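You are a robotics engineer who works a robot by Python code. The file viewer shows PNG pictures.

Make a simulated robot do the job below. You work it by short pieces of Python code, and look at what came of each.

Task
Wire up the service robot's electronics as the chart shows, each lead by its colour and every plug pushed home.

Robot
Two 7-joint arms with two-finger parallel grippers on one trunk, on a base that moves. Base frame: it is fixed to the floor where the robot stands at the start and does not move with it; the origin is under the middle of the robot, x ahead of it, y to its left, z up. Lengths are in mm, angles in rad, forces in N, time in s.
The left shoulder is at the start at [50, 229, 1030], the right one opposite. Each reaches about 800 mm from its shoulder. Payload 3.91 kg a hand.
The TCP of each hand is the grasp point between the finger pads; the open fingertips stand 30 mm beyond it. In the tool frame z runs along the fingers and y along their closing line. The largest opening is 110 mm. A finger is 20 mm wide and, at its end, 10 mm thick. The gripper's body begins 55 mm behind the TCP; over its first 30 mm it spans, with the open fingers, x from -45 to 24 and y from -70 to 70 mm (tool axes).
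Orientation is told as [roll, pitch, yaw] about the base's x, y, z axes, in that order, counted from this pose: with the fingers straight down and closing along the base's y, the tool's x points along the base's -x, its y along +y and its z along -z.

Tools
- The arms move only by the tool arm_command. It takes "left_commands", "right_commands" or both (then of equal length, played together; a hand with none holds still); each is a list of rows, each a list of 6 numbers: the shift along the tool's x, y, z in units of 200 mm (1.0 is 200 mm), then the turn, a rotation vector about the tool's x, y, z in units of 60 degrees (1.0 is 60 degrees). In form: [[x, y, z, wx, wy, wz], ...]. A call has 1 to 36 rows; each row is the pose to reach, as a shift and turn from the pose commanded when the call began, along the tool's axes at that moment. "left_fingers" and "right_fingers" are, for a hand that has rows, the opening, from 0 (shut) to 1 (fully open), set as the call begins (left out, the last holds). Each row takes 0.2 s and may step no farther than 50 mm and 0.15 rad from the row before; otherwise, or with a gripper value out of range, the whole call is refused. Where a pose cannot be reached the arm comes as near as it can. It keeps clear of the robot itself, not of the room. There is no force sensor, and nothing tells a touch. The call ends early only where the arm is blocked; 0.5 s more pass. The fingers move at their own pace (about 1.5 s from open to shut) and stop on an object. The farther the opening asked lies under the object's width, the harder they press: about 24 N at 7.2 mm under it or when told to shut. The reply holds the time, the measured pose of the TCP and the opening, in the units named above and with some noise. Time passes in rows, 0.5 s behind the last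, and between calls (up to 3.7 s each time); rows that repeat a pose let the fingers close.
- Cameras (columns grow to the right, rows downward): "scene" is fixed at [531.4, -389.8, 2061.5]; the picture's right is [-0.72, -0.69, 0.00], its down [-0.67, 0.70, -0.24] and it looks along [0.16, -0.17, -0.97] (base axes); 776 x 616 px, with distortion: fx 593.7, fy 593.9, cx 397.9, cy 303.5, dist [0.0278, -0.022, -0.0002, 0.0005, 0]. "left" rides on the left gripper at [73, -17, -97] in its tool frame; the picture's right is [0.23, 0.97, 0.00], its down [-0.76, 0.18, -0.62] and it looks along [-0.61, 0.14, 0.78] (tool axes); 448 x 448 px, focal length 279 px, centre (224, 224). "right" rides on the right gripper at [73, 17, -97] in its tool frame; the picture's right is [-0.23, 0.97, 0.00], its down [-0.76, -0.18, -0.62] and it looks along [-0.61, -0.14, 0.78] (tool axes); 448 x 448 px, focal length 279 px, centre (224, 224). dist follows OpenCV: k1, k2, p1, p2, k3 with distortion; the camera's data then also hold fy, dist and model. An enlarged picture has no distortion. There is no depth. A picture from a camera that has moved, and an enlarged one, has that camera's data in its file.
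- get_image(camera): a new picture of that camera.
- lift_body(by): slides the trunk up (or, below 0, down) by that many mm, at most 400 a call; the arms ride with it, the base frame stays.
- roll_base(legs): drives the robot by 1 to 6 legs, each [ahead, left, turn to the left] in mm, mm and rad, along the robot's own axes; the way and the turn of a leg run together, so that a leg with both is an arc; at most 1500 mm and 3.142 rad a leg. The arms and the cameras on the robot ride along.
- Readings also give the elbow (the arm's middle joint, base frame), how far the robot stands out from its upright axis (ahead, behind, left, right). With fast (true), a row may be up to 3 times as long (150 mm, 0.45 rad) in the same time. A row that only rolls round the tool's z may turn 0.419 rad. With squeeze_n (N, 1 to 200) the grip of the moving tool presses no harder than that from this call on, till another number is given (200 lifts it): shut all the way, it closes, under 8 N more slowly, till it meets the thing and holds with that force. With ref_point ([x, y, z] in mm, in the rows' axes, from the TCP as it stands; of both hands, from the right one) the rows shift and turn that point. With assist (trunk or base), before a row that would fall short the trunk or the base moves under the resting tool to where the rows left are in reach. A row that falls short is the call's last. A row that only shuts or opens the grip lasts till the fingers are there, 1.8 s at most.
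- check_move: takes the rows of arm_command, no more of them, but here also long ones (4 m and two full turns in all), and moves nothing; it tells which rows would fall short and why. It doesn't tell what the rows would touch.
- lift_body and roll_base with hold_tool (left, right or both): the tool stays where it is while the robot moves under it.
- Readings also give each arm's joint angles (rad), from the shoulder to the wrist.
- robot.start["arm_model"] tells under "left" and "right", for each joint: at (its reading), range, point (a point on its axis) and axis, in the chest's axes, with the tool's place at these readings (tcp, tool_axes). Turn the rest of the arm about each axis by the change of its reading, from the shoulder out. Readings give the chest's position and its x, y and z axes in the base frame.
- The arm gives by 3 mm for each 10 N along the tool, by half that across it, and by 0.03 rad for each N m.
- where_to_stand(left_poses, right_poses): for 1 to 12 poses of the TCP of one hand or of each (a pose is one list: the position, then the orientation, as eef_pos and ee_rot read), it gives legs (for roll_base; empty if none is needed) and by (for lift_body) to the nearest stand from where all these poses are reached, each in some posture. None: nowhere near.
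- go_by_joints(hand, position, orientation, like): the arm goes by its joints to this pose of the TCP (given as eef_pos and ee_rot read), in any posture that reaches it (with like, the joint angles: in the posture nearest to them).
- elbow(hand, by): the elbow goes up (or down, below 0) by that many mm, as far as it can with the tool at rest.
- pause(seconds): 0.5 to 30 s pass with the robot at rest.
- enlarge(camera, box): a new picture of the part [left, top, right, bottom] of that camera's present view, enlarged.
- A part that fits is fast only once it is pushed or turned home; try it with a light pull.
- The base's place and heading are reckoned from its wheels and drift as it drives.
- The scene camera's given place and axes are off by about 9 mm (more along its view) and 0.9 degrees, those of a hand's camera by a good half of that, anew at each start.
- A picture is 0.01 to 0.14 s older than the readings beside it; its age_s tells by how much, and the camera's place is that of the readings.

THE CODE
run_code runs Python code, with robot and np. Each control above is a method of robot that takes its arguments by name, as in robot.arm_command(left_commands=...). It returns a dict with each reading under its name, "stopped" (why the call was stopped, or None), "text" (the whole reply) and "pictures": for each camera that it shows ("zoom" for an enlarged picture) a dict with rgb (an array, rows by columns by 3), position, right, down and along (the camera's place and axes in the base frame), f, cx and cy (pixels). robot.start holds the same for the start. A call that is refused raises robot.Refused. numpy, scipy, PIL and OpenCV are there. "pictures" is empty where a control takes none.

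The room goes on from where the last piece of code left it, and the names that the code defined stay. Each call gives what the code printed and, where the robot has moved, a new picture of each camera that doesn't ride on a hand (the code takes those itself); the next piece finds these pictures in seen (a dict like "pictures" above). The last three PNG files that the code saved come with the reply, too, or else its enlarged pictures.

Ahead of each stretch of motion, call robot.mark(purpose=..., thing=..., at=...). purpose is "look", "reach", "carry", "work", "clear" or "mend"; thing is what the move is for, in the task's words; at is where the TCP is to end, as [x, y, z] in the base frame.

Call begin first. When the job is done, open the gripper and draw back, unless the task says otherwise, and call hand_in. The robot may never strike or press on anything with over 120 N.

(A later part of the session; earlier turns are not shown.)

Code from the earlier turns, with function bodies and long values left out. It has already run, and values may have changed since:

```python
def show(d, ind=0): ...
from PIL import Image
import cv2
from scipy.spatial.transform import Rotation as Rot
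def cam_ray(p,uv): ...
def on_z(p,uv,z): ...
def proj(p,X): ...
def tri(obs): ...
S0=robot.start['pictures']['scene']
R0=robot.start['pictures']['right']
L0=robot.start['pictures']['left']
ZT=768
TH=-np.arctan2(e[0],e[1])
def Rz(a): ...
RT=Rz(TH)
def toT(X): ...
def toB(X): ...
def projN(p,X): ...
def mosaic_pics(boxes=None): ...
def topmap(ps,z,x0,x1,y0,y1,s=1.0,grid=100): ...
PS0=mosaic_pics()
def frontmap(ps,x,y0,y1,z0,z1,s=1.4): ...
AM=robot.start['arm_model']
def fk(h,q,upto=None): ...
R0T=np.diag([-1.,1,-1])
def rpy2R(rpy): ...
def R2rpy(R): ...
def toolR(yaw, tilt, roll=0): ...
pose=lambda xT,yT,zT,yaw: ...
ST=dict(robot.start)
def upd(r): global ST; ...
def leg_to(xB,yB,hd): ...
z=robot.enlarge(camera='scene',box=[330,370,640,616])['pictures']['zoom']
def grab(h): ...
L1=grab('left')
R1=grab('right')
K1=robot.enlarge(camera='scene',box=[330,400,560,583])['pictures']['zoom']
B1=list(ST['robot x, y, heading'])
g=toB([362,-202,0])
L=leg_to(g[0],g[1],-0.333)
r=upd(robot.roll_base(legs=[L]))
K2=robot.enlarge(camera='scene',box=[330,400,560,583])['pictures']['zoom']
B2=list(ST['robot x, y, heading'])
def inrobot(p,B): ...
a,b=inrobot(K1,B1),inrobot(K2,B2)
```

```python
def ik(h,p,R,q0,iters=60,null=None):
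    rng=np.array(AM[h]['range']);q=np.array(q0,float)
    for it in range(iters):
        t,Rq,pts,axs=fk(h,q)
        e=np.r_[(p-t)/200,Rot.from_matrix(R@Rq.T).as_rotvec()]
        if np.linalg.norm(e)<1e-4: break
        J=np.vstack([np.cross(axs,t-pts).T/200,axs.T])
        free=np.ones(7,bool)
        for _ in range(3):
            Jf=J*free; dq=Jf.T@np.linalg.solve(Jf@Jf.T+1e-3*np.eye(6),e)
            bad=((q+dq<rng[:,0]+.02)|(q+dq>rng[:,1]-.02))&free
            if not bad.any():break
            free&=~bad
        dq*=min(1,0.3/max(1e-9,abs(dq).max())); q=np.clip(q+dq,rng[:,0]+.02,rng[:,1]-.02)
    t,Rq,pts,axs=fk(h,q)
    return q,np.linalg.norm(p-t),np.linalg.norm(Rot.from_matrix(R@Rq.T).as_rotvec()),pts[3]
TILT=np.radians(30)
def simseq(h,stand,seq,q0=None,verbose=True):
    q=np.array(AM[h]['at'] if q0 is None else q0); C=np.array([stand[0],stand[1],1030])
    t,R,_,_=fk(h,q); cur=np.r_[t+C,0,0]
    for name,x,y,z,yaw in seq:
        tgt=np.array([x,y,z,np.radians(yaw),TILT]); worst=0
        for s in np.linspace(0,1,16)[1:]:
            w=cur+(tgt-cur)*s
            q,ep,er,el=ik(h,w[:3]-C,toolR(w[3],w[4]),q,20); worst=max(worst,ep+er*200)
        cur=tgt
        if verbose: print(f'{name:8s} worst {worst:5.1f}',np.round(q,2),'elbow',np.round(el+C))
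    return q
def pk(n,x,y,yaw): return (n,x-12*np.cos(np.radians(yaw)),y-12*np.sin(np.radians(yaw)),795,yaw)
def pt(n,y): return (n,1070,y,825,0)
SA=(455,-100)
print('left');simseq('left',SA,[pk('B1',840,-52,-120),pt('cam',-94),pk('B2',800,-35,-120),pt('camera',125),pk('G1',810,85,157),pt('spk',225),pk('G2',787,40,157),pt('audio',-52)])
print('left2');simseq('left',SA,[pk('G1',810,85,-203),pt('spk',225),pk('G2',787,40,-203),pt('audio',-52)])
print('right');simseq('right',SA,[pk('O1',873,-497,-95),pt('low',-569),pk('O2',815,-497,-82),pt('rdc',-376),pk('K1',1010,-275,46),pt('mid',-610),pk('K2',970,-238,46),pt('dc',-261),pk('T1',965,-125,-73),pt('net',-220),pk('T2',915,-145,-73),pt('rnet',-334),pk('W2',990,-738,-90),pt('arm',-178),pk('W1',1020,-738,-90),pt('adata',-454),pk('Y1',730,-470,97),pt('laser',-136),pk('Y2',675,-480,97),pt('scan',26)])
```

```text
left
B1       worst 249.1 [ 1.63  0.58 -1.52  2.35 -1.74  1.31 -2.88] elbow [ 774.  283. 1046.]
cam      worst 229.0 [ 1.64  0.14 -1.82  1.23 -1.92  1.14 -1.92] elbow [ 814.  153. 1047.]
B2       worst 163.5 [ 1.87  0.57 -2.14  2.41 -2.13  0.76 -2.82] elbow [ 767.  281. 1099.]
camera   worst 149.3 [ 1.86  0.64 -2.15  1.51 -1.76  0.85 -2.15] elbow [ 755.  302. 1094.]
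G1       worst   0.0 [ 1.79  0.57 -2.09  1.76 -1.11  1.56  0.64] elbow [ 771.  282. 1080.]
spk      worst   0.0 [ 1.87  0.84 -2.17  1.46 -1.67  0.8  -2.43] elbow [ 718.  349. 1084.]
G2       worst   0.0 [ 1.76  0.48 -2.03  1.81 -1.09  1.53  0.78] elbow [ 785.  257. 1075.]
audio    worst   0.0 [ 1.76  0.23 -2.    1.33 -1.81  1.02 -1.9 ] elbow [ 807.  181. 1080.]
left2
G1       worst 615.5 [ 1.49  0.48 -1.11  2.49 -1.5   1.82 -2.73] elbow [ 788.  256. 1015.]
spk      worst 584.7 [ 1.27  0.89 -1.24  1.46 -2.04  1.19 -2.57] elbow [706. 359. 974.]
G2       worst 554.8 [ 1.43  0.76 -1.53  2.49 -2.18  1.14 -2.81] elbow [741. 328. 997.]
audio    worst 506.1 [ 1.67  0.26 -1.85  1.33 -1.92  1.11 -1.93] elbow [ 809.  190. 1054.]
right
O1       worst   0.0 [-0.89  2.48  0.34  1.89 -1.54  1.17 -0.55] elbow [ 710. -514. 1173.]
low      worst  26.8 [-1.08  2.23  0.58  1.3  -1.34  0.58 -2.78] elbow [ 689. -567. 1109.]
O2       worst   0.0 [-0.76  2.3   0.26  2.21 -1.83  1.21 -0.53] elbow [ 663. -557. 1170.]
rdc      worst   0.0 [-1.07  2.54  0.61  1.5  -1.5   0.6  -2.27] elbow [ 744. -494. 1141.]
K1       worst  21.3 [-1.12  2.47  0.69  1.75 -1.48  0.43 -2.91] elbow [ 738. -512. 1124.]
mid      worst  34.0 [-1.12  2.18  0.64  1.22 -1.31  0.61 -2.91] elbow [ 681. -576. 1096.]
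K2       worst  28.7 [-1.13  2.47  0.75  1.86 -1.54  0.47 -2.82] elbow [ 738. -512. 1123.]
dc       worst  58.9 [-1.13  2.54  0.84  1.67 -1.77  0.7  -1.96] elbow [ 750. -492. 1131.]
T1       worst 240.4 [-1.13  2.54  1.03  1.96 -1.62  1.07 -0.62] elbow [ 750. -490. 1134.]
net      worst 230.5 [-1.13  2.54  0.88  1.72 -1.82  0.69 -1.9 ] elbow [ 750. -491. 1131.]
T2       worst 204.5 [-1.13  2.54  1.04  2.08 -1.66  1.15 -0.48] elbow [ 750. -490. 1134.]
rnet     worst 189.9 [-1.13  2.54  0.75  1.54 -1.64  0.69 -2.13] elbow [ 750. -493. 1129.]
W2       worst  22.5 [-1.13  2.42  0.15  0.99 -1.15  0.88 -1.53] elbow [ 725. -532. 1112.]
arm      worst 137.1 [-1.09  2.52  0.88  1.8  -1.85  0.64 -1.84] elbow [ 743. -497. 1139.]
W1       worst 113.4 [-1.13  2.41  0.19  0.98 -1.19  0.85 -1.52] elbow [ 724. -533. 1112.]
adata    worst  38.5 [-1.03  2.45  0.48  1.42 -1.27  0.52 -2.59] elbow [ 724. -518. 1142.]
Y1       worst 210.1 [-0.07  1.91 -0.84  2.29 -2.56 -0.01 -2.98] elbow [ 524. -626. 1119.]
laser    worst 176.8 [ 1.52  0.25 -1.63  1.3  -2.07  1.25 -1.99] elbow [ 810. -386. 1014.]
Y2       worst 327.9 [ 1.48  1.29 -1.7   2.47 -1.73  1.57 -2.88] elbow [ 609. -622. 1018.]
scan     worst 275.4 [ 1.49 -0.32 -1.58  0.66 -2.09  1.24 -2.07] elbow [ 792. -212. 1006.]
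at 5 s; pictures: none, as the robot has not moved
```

```python
import time
g=toB([455,25,0]); L=leg_to(g[0],g[1],-0.334); print(L)
robot.mark(purpose='reach',thing='green lead',at=list(map(float,toB([455+352,25-21,1055]))))
r=upd(robot.roll_base(legs=[L])); print(r['text'])
L2=grab('left');R2=grab('right')
Image.fromarray(np.hstack([L2['rgb'],R2['rgb']])).save('l.png')
print({k:v for k,v in L2.items() if k!='rgb'})
print(robot.get_image(camera='left').keys())
```

```text
[98.2573799193687, 228.44913681123242, 0.0]
time_s: 7.6
left_eef_pos: [759.4, -261.1, 1054.4]
left_ee_rot: [0.001, -0.001, -0.33]
left_gripper_width: 110.2
left_joint angles: [1.869, 0.145, -1.199, 1.632, -1.227, 1.948, -1.532]
left_elbow: [840.9, 6.3, 1128.3]
right_eef_pos: [631.5, -565.2, 1023.3]
right_ee_rot: [0.0, 0.001, -0.331]
right_gripper_width: 109.9
right_joint angles: [-0.03, 2.025, 0.412, 2.033, -0.995, 1.672, -2.546]
right_elbow: [337.8, -623.8, 1172.4]
trunk travel left (down, up): [-250.0, 253.0]
robot x, y, heading: [435.1, -125.1, -0.331]
stands out: [411.0, 295.0, 315.0, 578.0]
chest position: [434.4, -126.3, 1030.5]
chest axes: [[0.9459, -0.3245, 0.0001], [0.3245, 0.9459, 0.0006], [-0.0003, -0.0005, 1.0]]
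{'position': array([ 685.5, -254.3, 1150.6]), 'right': array([ 0.101,  0.995, -0.001]), 'down': array([ 0.779, -0.078,  0.622]), 'along': array([ 0.619, -0.063, -0.783]), 'f': 279.3, 'cx': 224.0, 'cy': 224.0, 'age_s': 0.03}
dict_keys(['stopped', 'text', 'taken', 'pictures'])
at 8 s; pictures: scene, l.png
```

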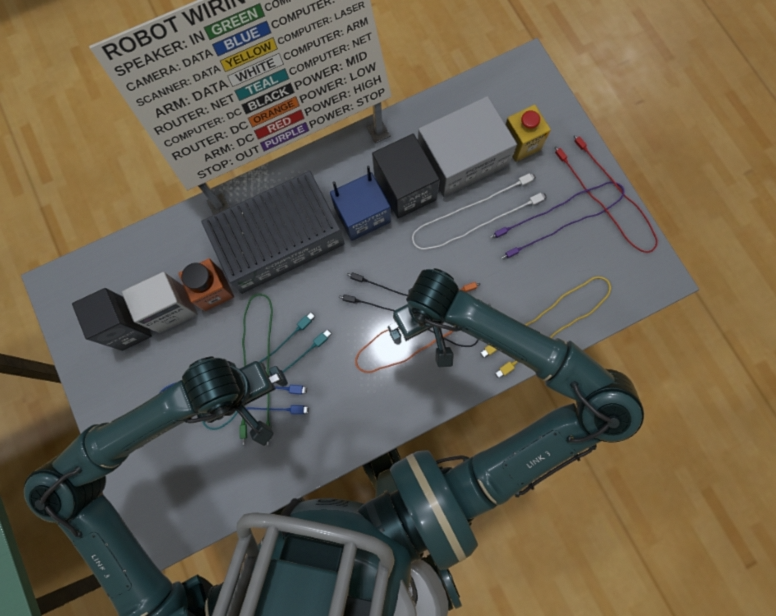

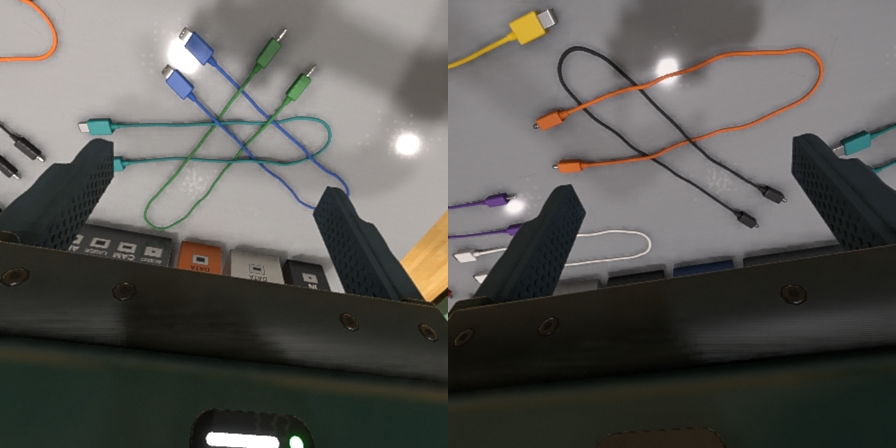

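```python
ps=[grab('left') for i in range(12)]
print(np.std([p['position'] for p in ps],0),np.std([p['along'] for p in ps],0),np.std([p['right'] for p in ps],0))
print(ps[0]['position'],ps[1]['position'],ps[0]['along'],ps[1]['along'])
def zoom(h,cu,cv,w,hh=None):
    W,H=(776,616) if h=='scene' else (448,448)
    hh=w*H/W
    l=int(round(np.clip(cu-w/2,0,W-w)));t=int(round(np.clip(cv-hh/2,0,H-hh)))
    return robot.enlarge(camera=h,box=[l,t,l+int(w),t+int(round(hh))])['pictures']['zoom']
za=zoom('left',285,65,90);zb=zoom('left',100,160,75);zc=zoom('left',335,205,75);zd=zoom('left',185,65,90)
print({k:v for k,v in za.items() if k!='rgb'})
Image.fromarray(np.vstack([np.hstack([za['rgb'],zd['rgb']]),np.hstack([zb['rgb'],zc['rgb']])])).save('l.png')
```

```text
[0. 0. 0.] [0. 0. 0.] [0. 0. 0.]
[ 685.5 -254.3 1150.6] [ 685.5 -254.3 1150.6] [ 0.619 -0.063 -0.783] [ 0.619 -0.063 -0.783]
{'position': array([ 685.5, -254.3, 1150.6]), 'right': array([ 0.101,  0.995, -0.001]), 'down': array([ 0.779, -0.078,  0.622]), 'along': array([ 0.619, -0.063, -0.783]), 'f': 1390.1, 'cx': -79.6, 'cy': 1015.5, 'age_s': 0.03}
at 8 s; pictures: l.png
```

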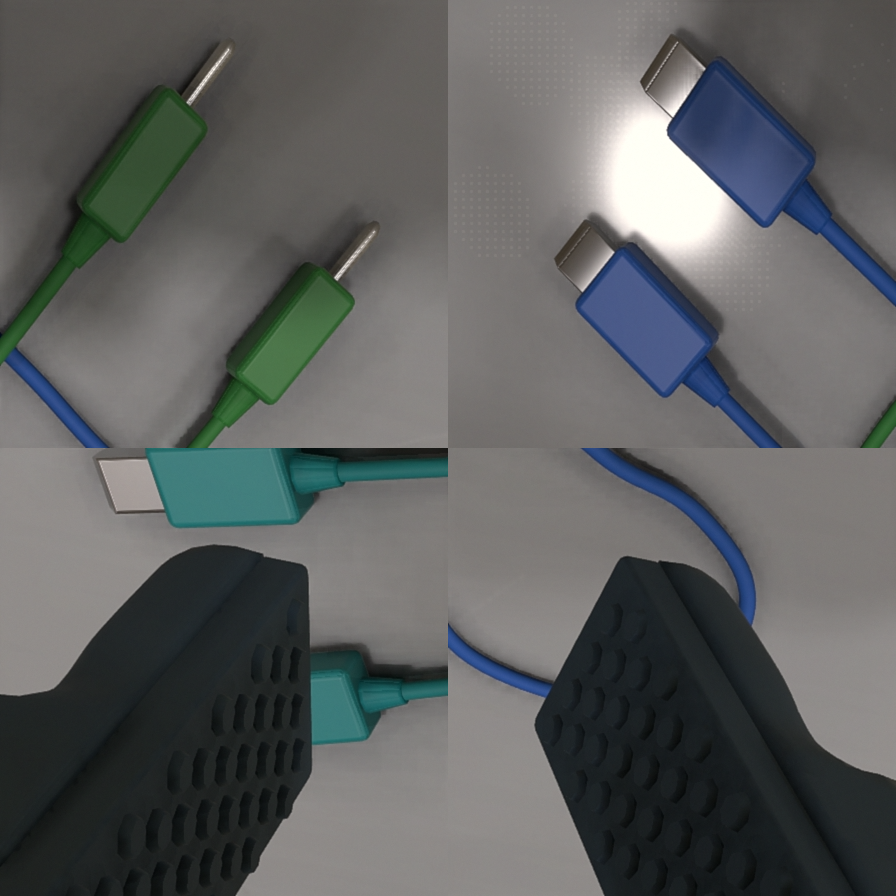

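```python
def orth(p):
    M=np.array([p['right'],p['down'],p['along']],float).T
    U,_,Vt=np.linalg.svd(M); return U@Vt
def toolpose(st,h): return np.array(st[h+'_eef_pos'],float), rpy2R(st[h+'_ee_rot'])
for h,p,st in (('left',L0,robot.start),('left',L2,ST),('right',R0,robot.start),('right',R2,ST)):
    t,R=toolpose(st,h); print(h,R.T@(p['position']-t)); print((R.T@orth(p)).T)
t,R=toolpose(ST,'left')
for z_,pts,sy in ((zb,[(307,566-448),(311,770-448)],-1),(zc,[(624-448,556-448),(535-448,724-448)],1)):
    for uv in pts:
        o,d=cam_ray(z_,uv); o=R.T@(o-t); d=R.T@d
        print(sy,'at y=55:',o+d*(sy*55-o[1])/d[1],'at z=30:',o+d*(30-o[2])/d[2])
Sg=zoom('scene',255,420,129)
Image.fromarray(Sg['rgb']).save('x1.png')
zd=zoom('right',120,200,75);ze=zoom('right',355,155,75)
Image.fromarray(np.hstack([zd['rgb'],ze['rgb']])).save('r.png')
```

```text
left [ 73.2   -17.604 -95.918]
[[ 0.227  0.974  0.001]
 [-0.761  0.178 -0.624]
 [-0.607  0.141  0.782]]
left [ 72.02  -17.417 -96.29 ]
[[ 0.227  0.974  0.002]
 [-0.763  0.179 -0.621]
 [-0.605  0.14   0.784]]
right [ 72.5    17.705 -95.018]
[[-0.227  0.974 -0.003]
 [-0.762 -0.179 -0.623]
 [-0.607 -0.139  0.782]]
right [ 73.561  17.156 -97.326]
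[[-0.229  0.973 -0.001]
 [-0.761 -0.18  -0.623]
 [-0.607 -0.142  0.782]]
-1 at y=55: [ 12.8   -55.     25.278] at z=30: [ 10.5  -56.46  30.  ]
-1 at y=55: [ -5.128 -55.     25.597] at z=30: [ -7.914 -56.358  30.   ]
1 at y=55: [ 8.529 55.    35.763] at z=30: [11.3   51.839 30.   ]
1 at y=55: [-10.905  55.     35.64 ] at z=30: [-7.36  51.904 30.   ]
at 8 s; pictures: x1.png, r.png
```

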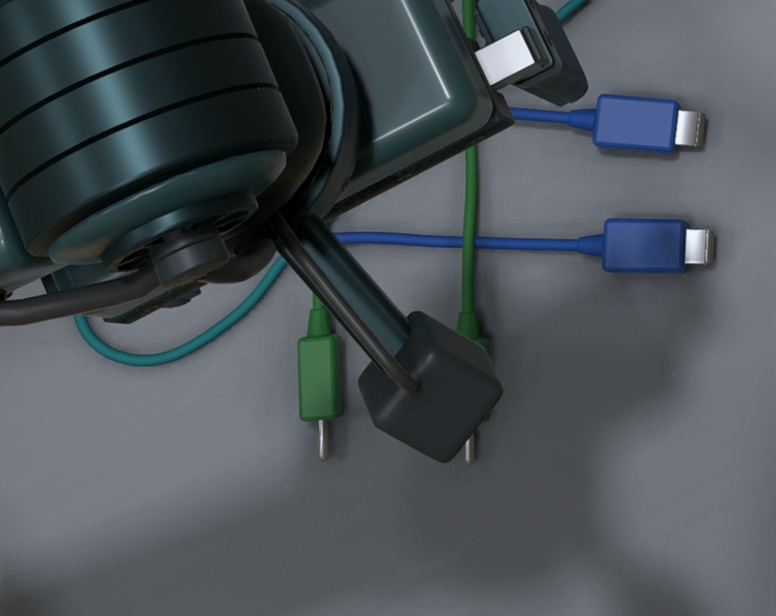

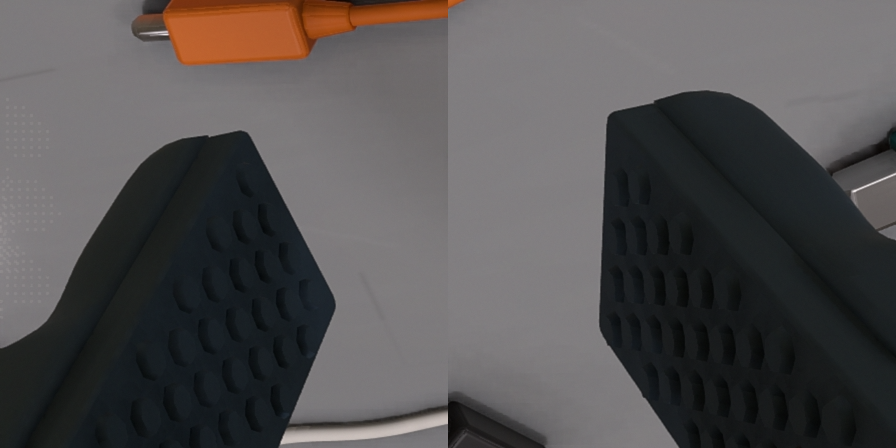

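```python
from scipy.optimize import least_squares
# nominal camera in tool frame
def nomcam(h):
    s=-1 if h=='left' else 1
    M=np.array([[-0.2275*s,0.9738,0],[-0.7615,-0.1785*s,-0.6230],[-0.6070,-0.1412*s,0.7820]]).T
    U,_,Vt=np.linalg.svd(M); return np.array([72.9,17.3*s,-96.5]),U@Vt
CAL={'left':np.zeros(6),'right':np.zeros(6)}   # dt (tool axes), dr (tool axes)
def camT(h,c=None):
    c=CAL[h] if c is None else c
    t,R=nomcam(h); return t+c[:3],Rot.from_rotvec(c[3:]).as_matrix()@R
def fused_tool(h,p,st=None):
    st=ST if st is None else st
    t1,R1=toolpose(st,h); tn,Rn=nomcam(h); R2=orth(p)@Rn.T
    R=Rot.from_matrix([R1,R2]).mean().as_matrix(); t2=p['position']-R@tn
    return (t1+t2)/2,R
def mkcam(h,p,tool,c=None):
    t,R=tool; tc,Rc=camT(h,c); q=dict(p); q['position']=t+R@tc; M=R@Rc
    q['right'],q['down'],q['along']=M[:,0],M[:,1],M[:,2]; return q
I3=(np.zeros(3),np.eye(3))
FING={'left':[(zb,(307.5,565-448),(9.7,-55.1,30)),(zb,(312,772-448),(-9.7,-55.1,30)),(zc,(623-448,555-448),(9.7,55.1,30)),(zc,(534-448,724-448),(-9.7,55.1,30))],
      'right':[(zd,(246,130),(9.7,-55,30)),(zd,(336,305),(-9.7,-55,30)),(ze,(608-448,113),(9.7,55,30)),(ze,(599-448,329),(-9.7,55,30))]}
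def fing_res(h,c): return np.concatenate([(proj(mkcam(h,p,I3,c),X)-np.array(uv))/3 for p,uv,X in FING[h]])
for h in FING:
    s=least_squares(lambda c:np.r_[fing_res(h,c),c[:3]/3.5,c[3:]/0.006],np.zeros(6)); CAL[h]=s.x; print(h,s.x,fing_res(h,s.x)*3)
def tiles(h,n=3):
    w=448//n+6; out=[]
    for j in range(n):
        for i in range(n):
            l=min(i*(448//n),448-w);t=min(j*(448//n),448-w)
            if t>300: continue
            out.append(robot.enlarge(camera=h,box=[l,t,l+w,t+w])['pictures']['zoom'])
    return out
V={}
for h,p in(('left',L2),('right',R2)):
    V[h+'0']=dict(h=h,tool=fused_tool(h,p),full=p,tiles=tiles(h))
def vcams(v,c=None): return [mkcam(v['h'],p,v['tool'],c) for p in [v['full']]+v['tiles']]
def chroma(im):
    f=im.astype(np.float32); return cv2.GaussianBlur(np.clip((f.max(2)-f.min(2))/(f.max(2)+10)-0.22,0,0.3)/0.3,(0,0),2.5)
for key,box in(('left0',(760,1000,-180,240)),('right0',(690,900,-530,-170))):
    ref=topmap([S0]+PS0,ZT+4,*box,grid=0); cur=topmap(vcams(V[key]),ZT+4,*box,grid=0)
    W=np.eye(2,3,dtype=np.float32)
    for sg in (10,4,1):
        cc,W=cv2.findTransformECC(cv2.GaussianBlur(chroma(ref),(0,0),sg),cv2.GaussianBlur(chroma(cur),(0,0),sg),W,cv2.MOTION_AFFINE,(3,200,1e-6),None,1)
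    sc=np.sqrt(np.linalg.det(W[:,:2])); zc_=vcams(V[key])[0]['position'][2]
    print(key,cc,W,sc,'z=',zc_-(zc_-ZT-4)/sc-4)
    Image.fromarray(np.hstack([ref,cur])).save(key+'.png')
```

```text
left [-0.588  1.505 -1.865 -0.003 -0.002  0.004] [ 0.576 -2.139 -0.033  1.604  0.539 -0.347 -1.145  1.309]
right [-3.333 -4.962  1.571  0.002 -0.002 -0.002] [-0.98  -0.722  1.934  1.055 -0.691 -2.13  -0.282  2.23 ]
left0 0.9580524855839687 [[  1.051  -0.006 -19.954]
 [  0.011   1.047   6.603]] 1.0489413 z= 785.7586370340761
right0 0.6589853184526238 [[ 0.85  -0.309 47.497]
 [-0.037  1.453 84.369]] 1.1063403 z= 801.3251069728796
at 8 s; pictures: left0.png, right0.png
```

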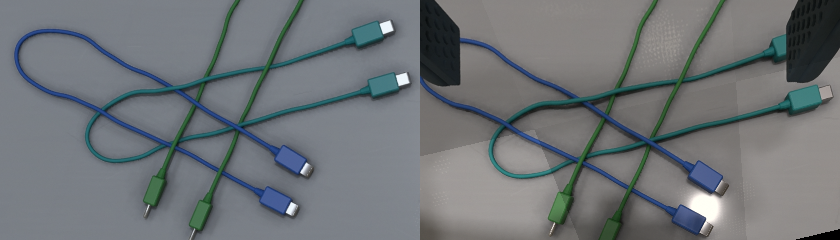

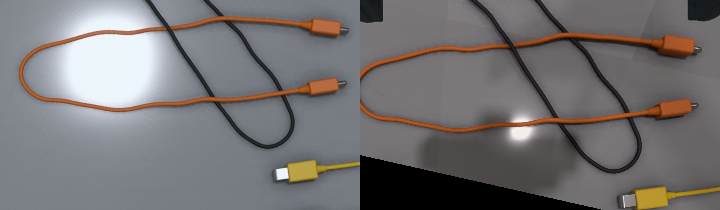

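```python
def crop_pts(ps,pts,z,half=22,s=4):
    return np.hstack([topmap(ps,z,x-half,x+half,y-half,y+half,s,grid=0) for x,y in pts])
# body centres by colour segmentation in top maps
HUE={'green':(48,70),'blue':(105,122),'teal':(82,98),'orange':(5,15),'yellow':(18,30),'purple':(125,145),'red':(170,184)}
def cmask(im,col,smin=0.3):
    hsv=cv2.cvtColor(cv2.GaussianBlur(im,(0,0),0.8),cv2.COLOR_RGB2HSV).astype(int);a,b=HUE[col]
    H=hsv[...,0]; H=np.where((b>180)&(H<20),H+180,H)
    return ((H>=a)&(H<=b)&(hsv[...,1]>smin*255)&(hsv[...,2]>15)).astype(np.uint8)
def blob(ps,col,x,y,z,half=35,s=3):
    im=topmap(ps,z,x-half,x+half,y-half,y+half,s,grid=0); m=cmask(im,col)
    m=cv2.morphologyEx(cv2.morphologyEx(m,cv2.MORPH_CLOSE,np.ones((5,5))),cv2.MORPH_OPEN,cv2.getStructuringElement(cv2.MORPH_ELLIPSE,(10*s,10*s)))
    n,lab,st,ce=cv2.connectedComponentsWithStats(m)
    if n<2: return None
    k=1+np.argmin([np.linalg.norm(c-half*s) for c in ce[1:]])
    return toB([x+half-ce[k][1]/s,y+half-ce[k][0]/s,z]),cv2.minAreaRect(np.argwhere(lab==k)[:,::-1].astype(np.float32)/s)
P0={'G1':('green',810,85),'G2':('green',787,40),'B1':('blue',840,-52),'B2':('blue',800,-35),'T2':('teal',915,-145),'O1':('orange',873,-497),'O2':('orange',815,-497),'Y1':('yellow',730,-472)}
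obs=[]
for k,(col,x,y) in P0.items():
    b=blob([S0]+PS0,col,x,y,ZT); obs.append((k,'scene',proj(S0,b[0])));print(k,'scene',toT(b[0]),b[1][1])
    for key in(['left0'] if k[0] in 'GB' else ['left0','right0'] if k[0]=='T' else ['right0']):
        cs=vcams(V[key]); b=blob(cs,col,x-8,y,795)
        obs.append((k,key,proj(cs[0],b[0])));print('   ',key,toT(b[0]),b[1][1])
def scam(c,p=S0):
    q=dict(p);R=Rot.from_rotvec(c[3:]).as_matrix();q['position']=p['position']+c[:3]
    for k in('right','down','along'):q[k]=R@p[k]
    return q
keys=list(P0)
def res(x):
    cl,cr,cs,z=x[:6],x[6:12],x[12:18],x[18]; out=[fing_res('left',cl),fing_res('right',cr),cl[:3]/3.5,cl[3:]/.006,cr[:3]/3.5,cr[3:]/.006,cs[:3]/12,cs[3:]/.012]
    cams={'scene':scam(cs),'left0':vcams(V['left0'],cl)[0],'right0':vcams(V['right0'],cr)[0]}
    for k,c,uv in obs:
        i=keys.index(k); out.append((proj(cams[c],[x[19+2*i],x[20+2*i],z])-uv)/0.5)
    return np.concatenate(out)
x0=np.r_[CAL['left'],CAL['right'],np.zeros(6),795,np.concatenate([toB([v[1],v[2],0])[:2] for v in P0.values()])]
s=least_squares(res,x0,x_scale='jac',loss='soft_l1');print(s.x[:19],np.round(s.fun[-2*len(obs):],1))
print(np.sqrt(np.diag(np.linalg.inv(s.jac.T@s.jac)))[:19])
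for i,k in enumerate(keys): print(k,toT([s.x[19+2*i],s.x[20+2*i],s.x[18]]))
```

```text
G1 scene [811.028  86.24  768.   ] (14.98684310913086, 32.63274002075195)
    left0 [789.38   92.711 795.   ] (15.657944679260254, 32.6279296875)
G2 scene [786.582  40.367 768.   ] (14.487479209899902, 31.995004653930664)
    left0 [764.915  47.305 795.   ] (14.275383949279785, 32.13920211791992)
B1 scene [841.808 -48.717 768.   ] (33.17792892456055, 19.892623901367188)
    left0 [818.274 -42.013 795.   ] (32.417057037353516, 20.426834106445312)
B2 scene [800.935 -33.622 768.   ] (32.199378967285156, 19.52832794189453)
    left0 [777.932 -26.428 795.   ] (31.50204086303711, 18.810569763183594)
T2 scene [ 915.849 -141.875  768.   ] (20.417091369628906, 32.85490036010742)
    left0 [ 890.401 -134.234  795.   ] (21.0578556060791, 36.32201385498047)
    right0 [ 892.133 -125.087  795.   ] (25.442785263061523, 32.48167419433594)
O1 scene [ 873.75  -494.768  768.   ] (35.73246383666992, 16.027755737304688)
    right0 [ 844.707 -475.991  795.   ] (30.66143226623535, 19.917863845825195)
O2 scene [ 814.259 -492.32   768.   ] (14.887619972229004, 35.86496353149414)
    right0 [ 786.946 -474.587  795.   ] (15.827166557312012, 28.238393783569336)
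Y1 scene [ 729.569 -474.055  768.   ] (19.966726303100586, 32.532257080078125)
    right0 [ 702.928 -451.577  795.   ] (19.597490310668945, 32.827857971191406)
[ -0.536   1.628  -1.876  -0.002  -0.002   0.005  -3.501  -5.09    1.472   0.002  -0.001  -0.003  -5.399   9.45   -8.565   0.009   0.007  -0.012 805.285] [ 0.1  0.1  0.   0.   0.  -0.2  0.1 -0.1  0.2 -0.   0.1  0.   0.1 -0.   0.1  0.  -0.6  0.2 -0.2  0.  -0.1 -0.   0.3  0.4  0.1  0.2  0.9 -0.9  0.5 -0.4 -1.7
  0.5 -0.4  0.2]
[ 0.652  0.982  0.493  0.005  0.005  0.004  0.642  0.945  0.469  0.005  0.005  0.003 10.883 12.385  6.03   0.01   0.009  0.003  2.553]
G1 [787.822  89.642 805.285]
G2 [763.984  45.583 805.285]
B1 [815.821 -41.175 805.285]
B2 [776.644 -26.039 805.285]
T2 [ 885.922 -131.005  805.285]
O1 [ 840.477 -470.61   805.285]
O2 [ 784.315 -468.988  805.285]
Y1 [ 703.098 -447.421  805.285]
at 8 s; pictures: none, as the robot has not moved
```

```python
CAL['left']=s.x[:6].copy();CAL['right']=s.x[6:12].copy();SC=s.x[12:18].copy();ZT=799.5
PL={k:toT([s.x[19+2*i],s.x[20+2*i],s.x[18]]) for i,k in enumerate(keys)}
def sc(ps): return [scam(SC,p) for p in ps]
D=np.radians
def TR(yaw,tilt=30,roll=0): return toolR(TH+D(yaw),D(tilt),D(roll))
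def ypr(R):
    # yaw, tilt, roll (deg) in table axes
    M=Rz(-TH)@R@R0T; a=Rot.from_matrix(M).as_euler('ZXY'); return np.degrees([a[0],-a[2],a[1]])
def cur(h):
    t,R=toolpose(ST,h); return np.r_[toT(t),ypr(R)]
def curve(W,rad=40):
    # polyline through W (x,y,z,yaw,tilt,roll) with rounded corners
    W=[np.array(w,float) for w in W]; sc_=np.array([1,1,1,4,4,4.]); pts=[W[0]]
    for i in range(1,len(W)-1):
        a,b,c=W[i-1],W[i],W[i+1]; la=np.linalg.norm((b-a)*sc_);lc=np.linalg.norm((c-b)*sc_)
        p0=b+(a-b)*min(0.5,rad/max(la,1e-6));p2=b+(c-b)*min(0.5,rad/max(lc,1e-6))
        pts+=[(1-u)**2*p0+2*u*(1-u)*b+u*u*p2 for u in np.linspace(0,1,12)]
    pts.append(W[-1]); return np.array(pts)
def cost(P,v,w):
    d=np.diff(P,axis=0); return np.r_[0,np.cumsum(np.maximum(np.linalg.norm(d[:,:3],axis=1)/v,D(np.linalg.norm(d[:,3:],axis=1))/w)+1e-9)]
def sample(P,c,n,ease=True):
    k=np.arange(n)+0.5; sp=np.minimum(1,np.minimum(k+0.3,n-k+0.1)/2.2) if ease else np.ones(n)
    u=np.cumsum(sp)/sp.sum()*c[-1]
    return np.array([np.interp(u,c,P[:,j]) for j in range(6)]).T
def torows(poses,t0,R0_):
    return [[float(a) for a in np.r_[R0_.T@(toB(p[:3])-t0)/200,Rot.from_matrix(R0_.T@TR(*p[3:])).as_rotvec()/D(60)]] for p in poses]
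def plan(paths,v=40,w=0.135,rad=40,start={}):
    PP={};n=2
    for h,W in paths.items():
        c0=np.array(start[h] if h in start else cur(h),float); 
        c0[3]+=360*round((YAW[h]-c0[3])/360)
        P=curve([c0]+[np.r_[x,np.zeros(6-len(x))] for x in W],rad); c=cost(P,v,w); PP[h]=(P,c,c0); n=max(n,int(np.ceil(c[-1]+1.7)))
    out={}
    for h,(P,c,c0) in PP.items(): out[h+'_commands']=torows(sample(P,c,n),toB(c0[:3]),TR(*c0[3:]))
    return out
YAW={'left':0,'right':0}
def go(paths,fingers={},v=40,w=0.135,rad=40,start={},check=False,hold=0,**kw):
    a=plan(paths,v,w,rad,start)
    if check: return robot.check_move(**a)['text']
    for k in a: a[k]+= [a[k][-1]]*hold
    for h,f in fingers.items(): a[h+'_fingers']=float(f/110)
    r=upd(robot.arm_command(**a,**kw))
    for h,W in paths.items():
        YAW[h]=W[-1][3]; print(h,'rows',len(a[h+'_commands']),'at',cur(h),'grip',ST[h+'_gripper_width'],'q',ST[h+'_joint angles'])
    if r['stopped']: print('STOPPED',r['stopped'],r['text'])
    return r
print(cur('left'),cur('right'))
def grasp_pose(c,yaw,L=32,up=0):
    u=np.array([np.cos(D(yaw)),np.sin(D(yaw)),0]); p=np.array([c[0],c[1],ZT+32+up])+u*(L/2-29.3); return np.r_[p,yaw,30,0]
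def back(p,d):  # back along the fingers
    q=np.array(p,float); q[:3]-=d*(RT.T@TR(*p[3:]))[:,2]; return q
gp=grasp_pose(PL['B1'],-120);pre=gp+[0,0,55,0,0,0];print(gp)
print(go({'left':[[790,260,1000,80,15,0]],'right':[pre]},check=True))
C=toT(ST['chest position']);print(C)
q,ep,er,el=ik('right',Rz(TH-ST['robot x, y, heading'][2])@(pre[:3]-C),toolR(D(-120),TILT),[1.76,0.3,-1.9,1.6,-1.3,1.5,0.3]);print(q,ep,er,el+C)
```

```text
[ 803.013    5.663 1054.4      0.471    0.057    0.057] [ 783.26  -323.647 1023.3      0.413   -0.057    0.   ]
[ 822.471  -29.657  831.5   -120.      30.       0.   ]
right hand would fall short: row 12, 13, 14, 15, 16, 17, 18 (row 12: joint 1, 2 at its end (1 is at the shoulder); short by 5.0 mm and 0.017 rad; another posture of the arm reaches the last pose; with assist the robot looks for a place from which the rows are in reach)
[ 451.697   24.99  1030.5  ]
[ 1.883  0.158 -1.866  1.63  -1.095  1.814  0.34 ] 8.670843908456345e-05 2.697577812391662e-07 [ 797.68  -233.829 1119.944]
at 8 s; pictures: scene
```

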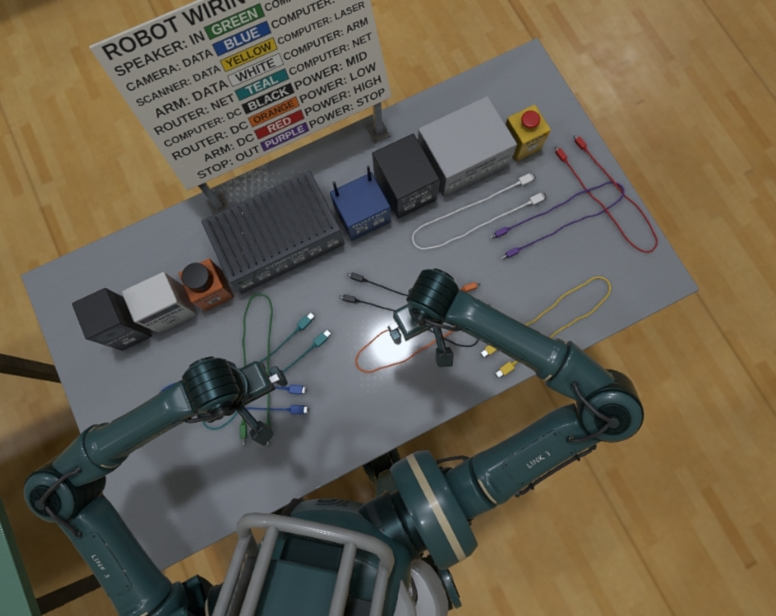

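```python
def ikT(h,pose,q0):
    Ch=np.array(ST['chest position']);A=np.array(ST['chest axes'])
    return ik(h,A@(toB(pose[:3])-Ch),A@TR(*pose[3:]),q0)
def fkT(h,q):
    Ch=np.array(ST['chest position']);A=np.array(ST['chest axes']);t,R,pts,_=fk(h,q)
    return toT(A.T@t+Ch),ypr(A.T@R),toT(A.T@pts[3]+Ch),toT(A.T@pts[5]+Ch)
pre=gp+[0,0,105,0,0,0]
q1,ep,er,el=ikT('right',pre,[1.7,0.3,-1.7,1.6,-1.3,1.6,0.3]);print(q1,ep)
q0=np.array(ST['right_joint angles'])
for u in np.linspace(0,1,11): print([np.round(x) for x in fkT('right',q0+(q1-q0)*u)])
```

```text
[ 2.074  0.134 -1.941  1.605 -0.927  1.801  0.261] 0.006307563914970313
[array([ 783., -323., 1024.]), array([0., 0., 0.]), array([ 528., -479., 1173.]), array([ 783., -324., 1214.])]
[array([ 778., -347., 1001.]), array([-22.,  -5.,  11.]), array([ 510., -502., 1117.]), array([ 779., -387., 1187.])]
[array([ 784., -344.,  972.]), array([-42., -17.,  17.]), array([ 516., -513., 1059.]), array([ 788., -421., 1146.])]
[array([ 798., -315.,  946.]), array([-56., -31.,  16.]), array([ 545., -511., 1008.]), array([ 815., -420., 1103.])]
[array([ 815., -266.,  930.]), array([-64., -41.,   8.]), array([ 592., -496.,  973.]), array([ 853., -386., 1073.])]
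[array([ 828., -205.,  926.]), array([-66., -45.,  -4.]), array([ 648., -469.,  960.]), array([ 891., -323., 1061.])]
[array([ 831., -142.,  930.]), array([-67., -41., -16.]), array([ 705., -432.,  971.]), array([ 916., -241., 1067.])]
[array([824., -87., 933.]), array([-72., -29., -26.]), array([ 753., -387., 1005.]), array([ 923., -152., 1082.])]
[array([815., -48., 933.]), array([-87.,  -7., -30.]), array([ 783., -336., 1055.]), array([ 911.,  -67., 1096.])]
[array([813., -29., 932.]), array([-105.,   16.,  -21.]), array([ 792., -281., 1114.]), array([ 890.,    3., 1102.])]
[array([822., -30., 936.]), array([-120.,   30.,   -0.]), array([ 778., -225., 1173.]), array([ 870.,   53., 1101.])]
at 8 s; pictures: none, as the robot has not moved
```

```python
q=q1.copy()
for _ in range(30):
    q[0]+=0.5*(1.75-q[0]); q,ep,er,el=ikT('right',pre,q)
print(q,ep,[np.round(fkT('right',q0+(q-q0)*u)[0]) for u in np.linspace(0,1,6)])
robot.mark(purpose='reach',thing='green lead (left hand waits beside it, making room for the right)',at=list(map(float,toB([790,260,1000]))))
go({'left':[[790,260,1000,80,15,0]]},fingers={'left':28})
robot.mark(purpose='reach',thing='blue lead, first plug',at=list(map(float,toB(gp[:3]))))
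r=upd(robot.go_by_joints(hand='right',position=list(map(float,toB(pre[:3]))),orientation=list(map(float,R2rpy(TR(*pre[3:])))),like=list(map(float,q))));YAW['right']=-120
print(r['text']);print(cur('right'))
def view(h,key=None,til=False):
    p=grab(h); v=dict(h=h,tool=fused_tool(h,p),full=p,tiles=tiles(h) if til else [],st=dict(ST))
    if key: V[key]=v
    return v
v=view('right','r1',True);w=view('left','l1',True)
Image.fromarray(np.hstack([w['full']['rgb'],v['full']['rgb']])).save('l.png')
```

```text
[ 1.866  0.186 -1.695  1.605 -1.094  1.987  0.384] 0.0011209143426195133 [array([ 783., -323., 1024.]), array([ 781., -353.,  972.]), array([ 809., -291.,  923.]), array([ 832., -179.,  914.]), array([827., -77., 925.]), array([822., -30., 936.])]
left rows 13 at [790.526 262.68  998.7    80.056  14.782   0.222] grip 28.1 q [2.255, 0.904, -1.785, 2.155, -1.175, 1.847, -0.555]
time_s: 15.7
left_eef_pos: [832.9, -14.5, 998.5]
left_ee_rot: [0.002, -0.26, 1.056]
left_gripper_width: 28.1
left_joint angles: [2.258, 0.904, -1.789, 2.159, -1.176, 1.841, -0.557]
left_elbow: [787.5, 240.1, 1159.7]
right_eef_pos: [766.5, -301.0, 937.7]
right_ee_rot: [0.0, -0.52, -2.434]
right_gripper_width: 109.9
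right_joint angles: [2.018, 0.154, -1.876, 1.606, -0.976, 1.848, 0.297]
right_elbow: [664.3, -477.4, 1158.6]
trunk travel left (down, up): [-250.0, 253.0]
robot x, y, heading: [435.3, -124.9, -0.331]
stands out: [472.0, 295.0, 524.0, 317.0]
chest position: [434.5, -125.4, 1030.5]
chest axes: [[0.9459, -0.3244, 0.0001], [0.3244, 0.9459, 0.0], [-0.0001, 0.0, 1.0]]
[ 822.949  -29.621  937.7   -120.08    29.794    0.   ]
at 16 s; pictures: scene, l.png
```

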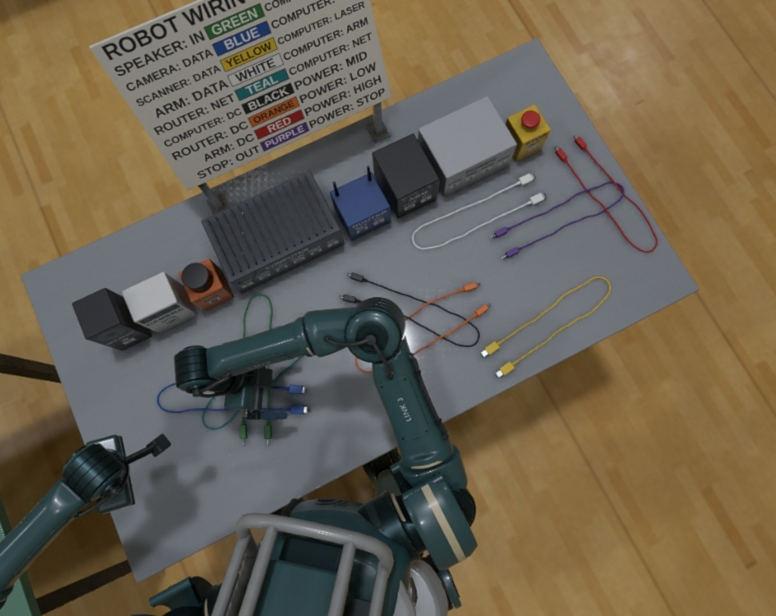

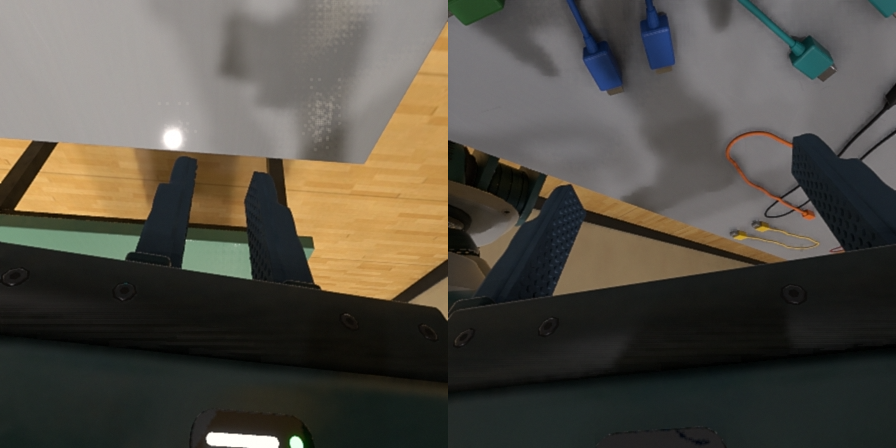

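```python
from scipy.ndimage import map_coordinates
from scipy.spatial import ConvexHull
def vzoom(v,X,w=75):
    c=mkcam(v['h'],v['full'],v['tool']); uv=proj(c,X); return zoom(v['h'],uv[0],uv[1],w)
def projM(p,X):
    d=np.asarray(X,float)-p['position']; zc=d@p['along']
    return np.stack([p['cx']+p['f']*(d@p['right'])/zc,p['cy']+p['f']*(d@p['down'])/zc],-1),zc
SG=np.array([[a,b,c] for a in(-1,1) for b in(-1,1) for c in(-1,1)],float)
def box_pts(c,R,dims,r): return c+(SG*(np.array(dims)/2-r))@R.T
def sil(cam,c,R,dims,r,step=6):
    uv,zc=projM(cam,box_pts(c,R,dims,r)); rp=r*cam['f']/zc
    hv=ConvexHull(uv).vertices; P=[];N=[]
    for i,j in zip(hv,np.roll(hv,-1)):
        d=uv[j]-uv[i];l=np.linalg.norm(d)
        if l<8: continue
        n=np.array([d[1],-d[0]])/l
        for u in np.linspace(0.04,0.96,max(2,int(l/step))):
            P.append(uv[i]+d*u+n*(rp[i]*(1-u)+rp[j]*u));N.append(n)
    return np.array(P),np.array(N)
def supp(cam,c,R,dims,r,N):
    uv,zc=projM(cam,box_pts(c,R,dims,r)); return (N@uv.T+r*cam['f']/zc).max(1)
def feat(im,col):
    f=cv2.GaussianBlur(im.astype(np.float32),(0,0),0.8); R,G,B=f[...,0],f[...,1],f[...,2]; S=R+G+B+25
    if col=='blue': return (B-R)/S*3
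    if col=='green': return (2*G-R-B)/S*2
    if col=='teal': return (G+B-2*R)/S*2
    if col=='yellow': return (R+G-2*B)/S*1.5
    if col in('orange','red'): return (R-(G+B)/2)/S*2.5
    if col=='purple': return (B+R-2*G)/S*2
    if col=='white': return np.log(S)*1.2
    if col=='black': return -np.log(S)*1.2
def find_edges(F,P,N,rng,thr=0.03):
    ts=np.arange(-rng-2,rng+2.01,0.5); Q=P[:,None]+ts[None,:,None]*N[:,None]
    Tn=np.stack([-N[:,1],N[:,0]],1)
    prof=np.mean([map_coordinates(F,[(Q+k*Tn[:,None])[...,1]-0.5,(Q+k*Tn[:,None])[...,0]-0.5],order=1,mode='nearest') for k in(-1.5,0,1.5)],0)
    g=(prof[:,:-4]-prof[:,4:])/2; tt=ts[2:-2]
    gw=g*(1-0.35*(tt/rng)**2); k=gw[:,1:-1].argmax(1)+1; i=np.arange(len(P))
    a,b,c=g[i,k-1],g[i,k],g[i,k+1]; off=np.clip(0.5*(a-c)/np.minimum(a-2*b+c,-1e-9),-1,1)*0.5
    E=P+(tt[k]+off)[:,None]*N; h,w=F.shape
    ok=(b>thr)&(E[:,0]>3)&(E[:,1]>3)&(E[:,0]<w-3)&(E[:,1]<h-3)
    return E,ok
def plugR(yaw,pitch=0,roll=0): return Rz(TH+D(yaw))@Rot.from_euler('y',-D(pitch)).as_matrix()@Rot.from_euler('x',D(roll)).as_matrix()
def tailmask(cam,c,R,dims,P):
    # True where the point is clear of the strain relief
    X=np.array([c-R[:,0]*(dims[0]/2+k) for k in np.linspace(0,14,8)]); uv,zc=projM(cam,X)
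    return (np.linalg.norm(P[:,None]-uv[None],axis=2)-4.6*cam['f']/zc).min(1)>0
def draw(cam,c,R,dims,r,E=None,im=None):
    im=np.ascontiguousarray(cam['rgb']).copy() if im is None else im
    P,N=sil(cam,c,R,dims,r,9)
    for p in P: cv2.circle(im,(int(p[0]*16-8),int(p[1]*16-8)),20,(255,255,0),-1,cv2.LINE_AA,4)
    if E is not None:
        for p in E: cv2.circle(im,(int(p[0]*16-8),int(p[1]*16-8)),12,(255,0,255),-1,cv2.LINE_AA,4)
    return im
zs={k:vzoom(V['r1'],toB(PL[k]),80) for k in('B1','B2','T2')}
V['r1']['z']=zs
Image.fromarray(np.hstack([z['rgb'] for z in zs.values()])).save('l.png')
```

```text
at 16 s; pictures: l.png
```

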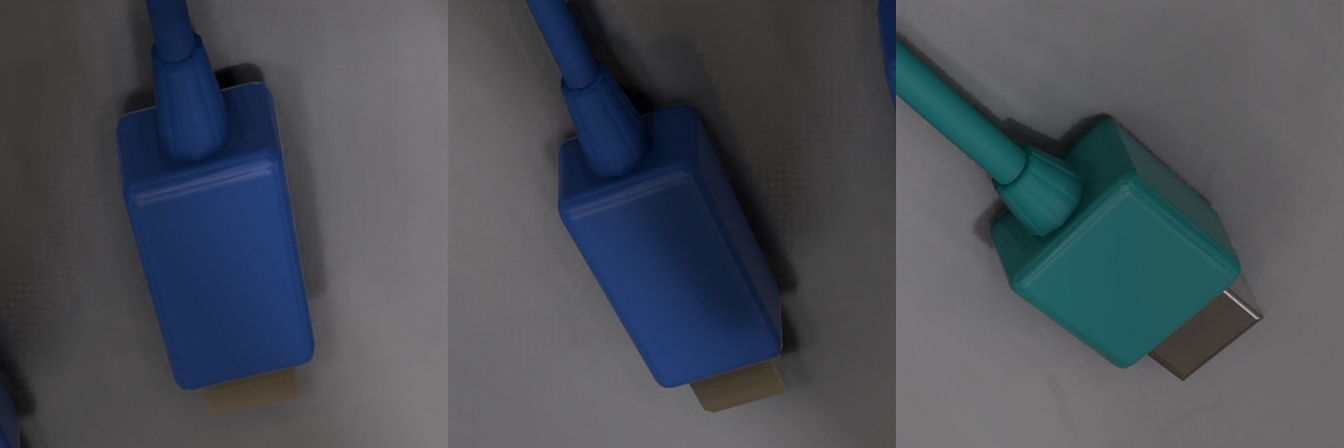

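```python
COL={'G':'green','B':'blue','T':'teal','O':'orange','Y':'yellow','W':'white','K':'black','R':'red','P':'purple'}
TYP={'G':'jack','P':'jack','B':'usb','W':'usb','T':'net','Y':'net','O':'dc','K':'dc','R':'dc'}
DIM={'jack':np.array([29.,14,13]),'usb':np.array([29.,18,13]),'net':np.array([29.,19,15]),'dc':np.array([29.,14,13])}
RR=1.5
PY={'G1':157,'G2':157,'B1':-121,'B2':-114,'T2':-73,'O1':-95,'O2':-82,'Y1':97}
POSE={k:np.array([PL[k][0],PL[k][1],PY[k]]) for k in PY}
def pl_cR(k,pose,zt,dim): return toB([pose[0],pose[1],zt+dim[2]/2]),plugR(pose[2])
def best_tile(cams,X):
    b=max(cams,key=lambda c:(min(min(proj(c,X)),c['rgb'].shape[1]-proj(c,X)[0],c['rgb'].shape[0]-proj(c,X)[1])/c['f']*(1 if c['f']>700 else 0.01)));return cams.index(b)
OB=[]
for key,ks in(('left0',['G1','G2','B1','B2','T2']),('right0',['T2','O1','O2','Y1'])):
    for k in ks: OB.append(dict(k=k,v=key,p=([V[key]['full']]+V[key]['tiles'])[best_tile(vcams(V[key]),toB(PL[k]))]))
for k in zs: OB.append(dict(k=k,v='r1',p=zs[k]))
for k in PY: OB.append(dict(k=k,v='scene',p=PS0[best_tile(sc(PS0),toB(PL[k]))]))
for o in OB: o['F']=feat(o['p']['rgb'],COL[o['k'][0]])
VN={k:np.zeros(6) for k in('left0','right0','r1')}
def pert(tool,n): return tool[0]+n[:3],Rot.from_rotvec(n[3:]).as_matrix()@tool[1]
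def unpack(x):
    i=0;S={}
    for name,n in LAY: S[name]=x[i:i+n];i+=n
    return S
def ocam(o,S):
    if o['v']=='scene': return scam(S['sc'],o['p'])
    v=V[o['v']]; return mkcam(v['h'],o['p'],pert(v['tool'],S[o['v']]),S[v['h']])
def ba_res(x):
    S=unpack(x); out=[fing_res('left',S['left']),fing_res('right',S['right']),S['sc'][:3]/12,S['sc'][3:]/.012]
    for h in('left','right'): out+=[S[h][:3]/3.5,S[h][3:]/.006]
    for k in VN: out+=[S[k][:3]/0.5,S[k][3:]/0.0012]
    for t in DIM: out.append((S[t]-DIM[t])/3)
    for o in OB:
        cam=ocam(o,S);dim=S[TYP[o['k'][0]]];c,R=pl_cR(o['k'],S[o['k']],S['z'][0],dim)
        out.append(((o['E']*o['N']).sum(1)-supp(cam,c,R,dim,RR,o['N']))/(1.5 if o['v']!='scene' else 2.0))
    return np.concatenate(out)
S={'left':CAL['left'],'right':CAL['right'],'sc':SC,'z':[ZT],**VN,**DIM,**POSE}
LAY=[(k,len(v)) for k,v in S.items()];x=np.concatenate([np.array(v,float) for v in S.values()])
for rng in(3.0,2.0,1.0,0.7):
    S=unpack(x)
    for o in OB:
        cam=ocam(o,S);dim=S[TYP[o['k'][0]]];c,R=pl_cR(o['k'],S[o['k']],S['z'][0],dim)
        P,N=sil(cam,c,R,dim,RR,5);m=tailmask(cam,c,R,dim,P);P,N=P[m],N[m]
        E,ok=find_edges(o['F'],P,N,max(3,rng*cam['f']/projM(cam,c)[1]));o['E'],o['N']=E[ok],N[ok]
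    s=least_squares(ba_res,x,x_scale='jac',loss='soft_l1',max_nfev=25);x=s.x
S=unpack(x);SD=unpack(np.sqrt(np.diag(np.linalg.inv(s.jac.T@s.jac))))
for k in S: print(k,S[k],SD[k])
ims=[]
for o in OB[:12]:
    cam=ocam(o,S);dim=S[TYP[o['k'][0]]];c,R=pl_cR(o['k'],S[o['k']],S['z'][0],dim);im=draw(cam,c,R,dim,RR,o['E'])
    uv,zc=projM(cam,c);w=int(24*cam['f']/zc);ims.append(cv2.resize(cv2.getRectSubPix(im,(2*w,2*w),tuple(map(float,uv))),(260,260)))
Image.fromarray(np.vstack([np.hstack(ims[i:i+4]) for i in(0,4,8)])).save('l.png')
```

```text
Traceback (most recent call last):
  File "code22", line 13, in <module>
    for k in ks: OB.append(dict(k=k,v=key,p=([V[key]['full']]+V[key]['tiles'])[best_tile(vcams(V[key]),toB(PL[k]))]))
                                                                               ~~~~~~~~~^^^^^^^^^^^^^^^^^^^^^^^^^^
  File "code22", line 10, in best_tile
    b=max(cams,key=lambda c:(min(min(proj(c,X)),c['rgb'].shape[1]-proj(c,X)[0],c['rgb'].shape[0]-proj(c,X)[1])/c['f']*(1 if c['f']>700 else 0.01)));return cams.index(b)
                                                                                                                                                           ~~~~~~~~~~^^^
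ValueError: The truth value of an array with more than one element is ambiguous. Use a.any() or a.all()
at 16 s; pictures: none, as the robot has not moved
```

```python
def best_tile(cams,X):
    return int(np.argmax([min(min(proj(c,X)),c['rgb'].shape[1]-proj(c,X)[0],c['rgb'].shape[0]-proj(c,X)[1])/c['f']-(0 if c['f']>700 else 10) for c in cams]))
OB=[]
for key,ks in(('left0',['G1','G2','B1','B2','T2']),('right0',['T2','O1','O2','Y1'])):
    for k in ks: OB.append(dict(k=k,v=key,p=([V[key]['full']]+V[key]['tiles'])[best_tile(vcams(V[key]),toB(PL[k]))]))
for k in zs: OB.append(dict(k=k,v='r1',p=zs[k]))
for k in PY: OB.append(dict(k=k,v='scene',p=PS0[best_tile(sc(PS0),toB(PL[k]))]))
for o in OB: o['F']=feat(o['p']['rgb'],COL[o['k'][0]])
VN={k:np.zeros(6) for k in('left0','right0','r1')}
def pert(tool,n): return tool[0]+n[:3],Rot.from_rotvec(n[3:]).as_matrix()@tool[1]
def unpack(x):
    i=0;S={}
    for name,n in LAY: S[name]=x[i:i+n];i+=n
    return S
def ocam(o,S):
    if o['v']=='scene': return scam(S['sc'],o['p'])
    v=V[o['v']]; return mkcam(v['h'],o['p'],pert(v['tool'],S[o['v']]),S[v['h']])
def ba_res(x):
    S=unpack(x); out=[fing_res('left',S['left']),fing_res('right',S['right']),S['sc'][:3]/12,S['sc'][3:]/.012]
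    for h in('left','right'): out+=[S[h][:3]/3.5,S[h][3:]/.006]
    for k in VN: out+=[S[k][:3]/0.5,S[k][3:]/0.0012]
    for t in DIM: out.append((S[t]-DIM[t])/3)
    for o in OB:
        cam=ocam(o,S);dim=S[TYP[o['k'][0]]];c,R=pl_cR(o['k'],S[o['k']],S['z'][0],dim)
        out.append(((o['E']*o['N']).sum(1)-supp(cam,c,R,dim,RR,o['N']))/(1.5 if o['v']!='scene' else 2.0))
    return np.concatenate(out)
def run_ba(S0_,rngs=(3.0,2.0,1.0,0.7)):
    global LAY
    LAY=[(k,len(v)) for k,v in S0_.items()];x=np.concatenate([np.array(v,float) for v in S0_.values()])
    for rng in rngs:
        S=unpack(x)
        for o in OB:
            cam=ocam(o,S);dim=S[TYP[o['k'][0]]];c,R=pl_cR(o['k'],S[o['k']],S['z'][0],dim)
            P,N=sil(cam,c,R,dim,RR,5);m=tailmask(cam,c,R,dim,P);P,N=P[m],N[m]
            E,ok=find_edges(o['F'],P,N,max(3,rng*cam['f']/projM(cam,c)[1]));o['E'],o['N']=E[ok],N[ok]
        s=least_squares(ba_res,x,x_scale='jac',loss='soft_l1',max_nfev=20);x=s.x
    S=unpack(x);SD=unpack(np.sqrt(np.diag(np.linalg.inv(s.jac.T@s.jac))))
    for k in S: print(k,S[k],SD[k])
    return S
def show_ob(S,obs):
    ims=[]
    for o in obs:
        cam=ocam(o,S);dim=S[TYP[o['k'][0]]];c,R=pl_cR(o['k'],S[o['k']],S['z'][0],dim);im=draw(cam,c,R,dim,RR,o['E'])
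        uv,zc=projM(cam,c);w=int(24*cam['f']/zc);ims.append(cv2.resize(cv2.getRectSubPix(im,(2*w,2*w),tuple(map(float,uv))),(260,260)))
    while len(ims)%4: ims.append(ims[0]*0)
    Image.fromarray(np.vstack([np.hstack(ims[i:i+4]) for i in range(0,len(ims),4)])).save('l.png')
t0=time.time()
S=run_ba({'left':CAL['left'],'right':CAL['right'],'sc':SC,'z':[ZT],**VN,**DIM,**POSE});show_ob(S,OB[:12]);print(time.time()-t0)
```

```text
left [-0.555  1.537 -1.902 -0.002 -0.002  0.003] [0.603 0.596 0.44  0.003 0.004 0.003]
right [-3.322 -5.045  1.047  0.002  0.    -0.003] [0.564 0.56  0.461 0.003 0.004 0.002]
sc [ -4.403   9.383 -13.828   0.01    0.006  -0.012] [ 9.187 10.241  3.735  0.008  0.007  0.002]
z [800.228] [1.558]
left0 [ 0.004  0.013  0.07  -0.     0.     0.   ] [0.481 0.447 0.49  0.001 0.001 0.001]
right0 [ 0.009  0.233  1.113  0.    -0.    -0.   ] [0.485 0.562 1.185 0.001 0.001 0.001]
r1 [ 1.073 -0.156 -1.245  0.001  0.     0.   ] [1.154 0.458 0.995 0.002 0.001 0.001]
jack [27.287 10.362 15.908] [0.681 0.81  3.796]
usb [26.742 17.239 13.457] [0.193 0.084 0.266]
net [26.372 17.83  13.119] [0.181 0.089 0.17 ]
dc [27.96  12.385 11.703] [0.536 1.194 1.129]
G1 [786.586  89.713 148.726] [1.045 1.02  1.402]
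G2 [762.681  45.986 157.134] [0.972 1.568 6.351]
B1 [ 814.593  -41.91  -120.565] [0.814 0.539 0.223]
B2 [ 776.409  -26.855 -116.442] [0.818 0.533 0.304]
T2 [ 885.558 -130.756  -73.827] [0.868 0.715 0.224]
O1 [ 840.44  -468.697  -97.739] [1.017 1.525 3.182]
O2 [ 784.423 -465.97   -80.284] [0.935 1.534 2.868]
Y1 [ 703.126 -446.708   95.176] [1.001 1.376 0.513]
26.64001226425171
at 16 s; pictures: l.png
```

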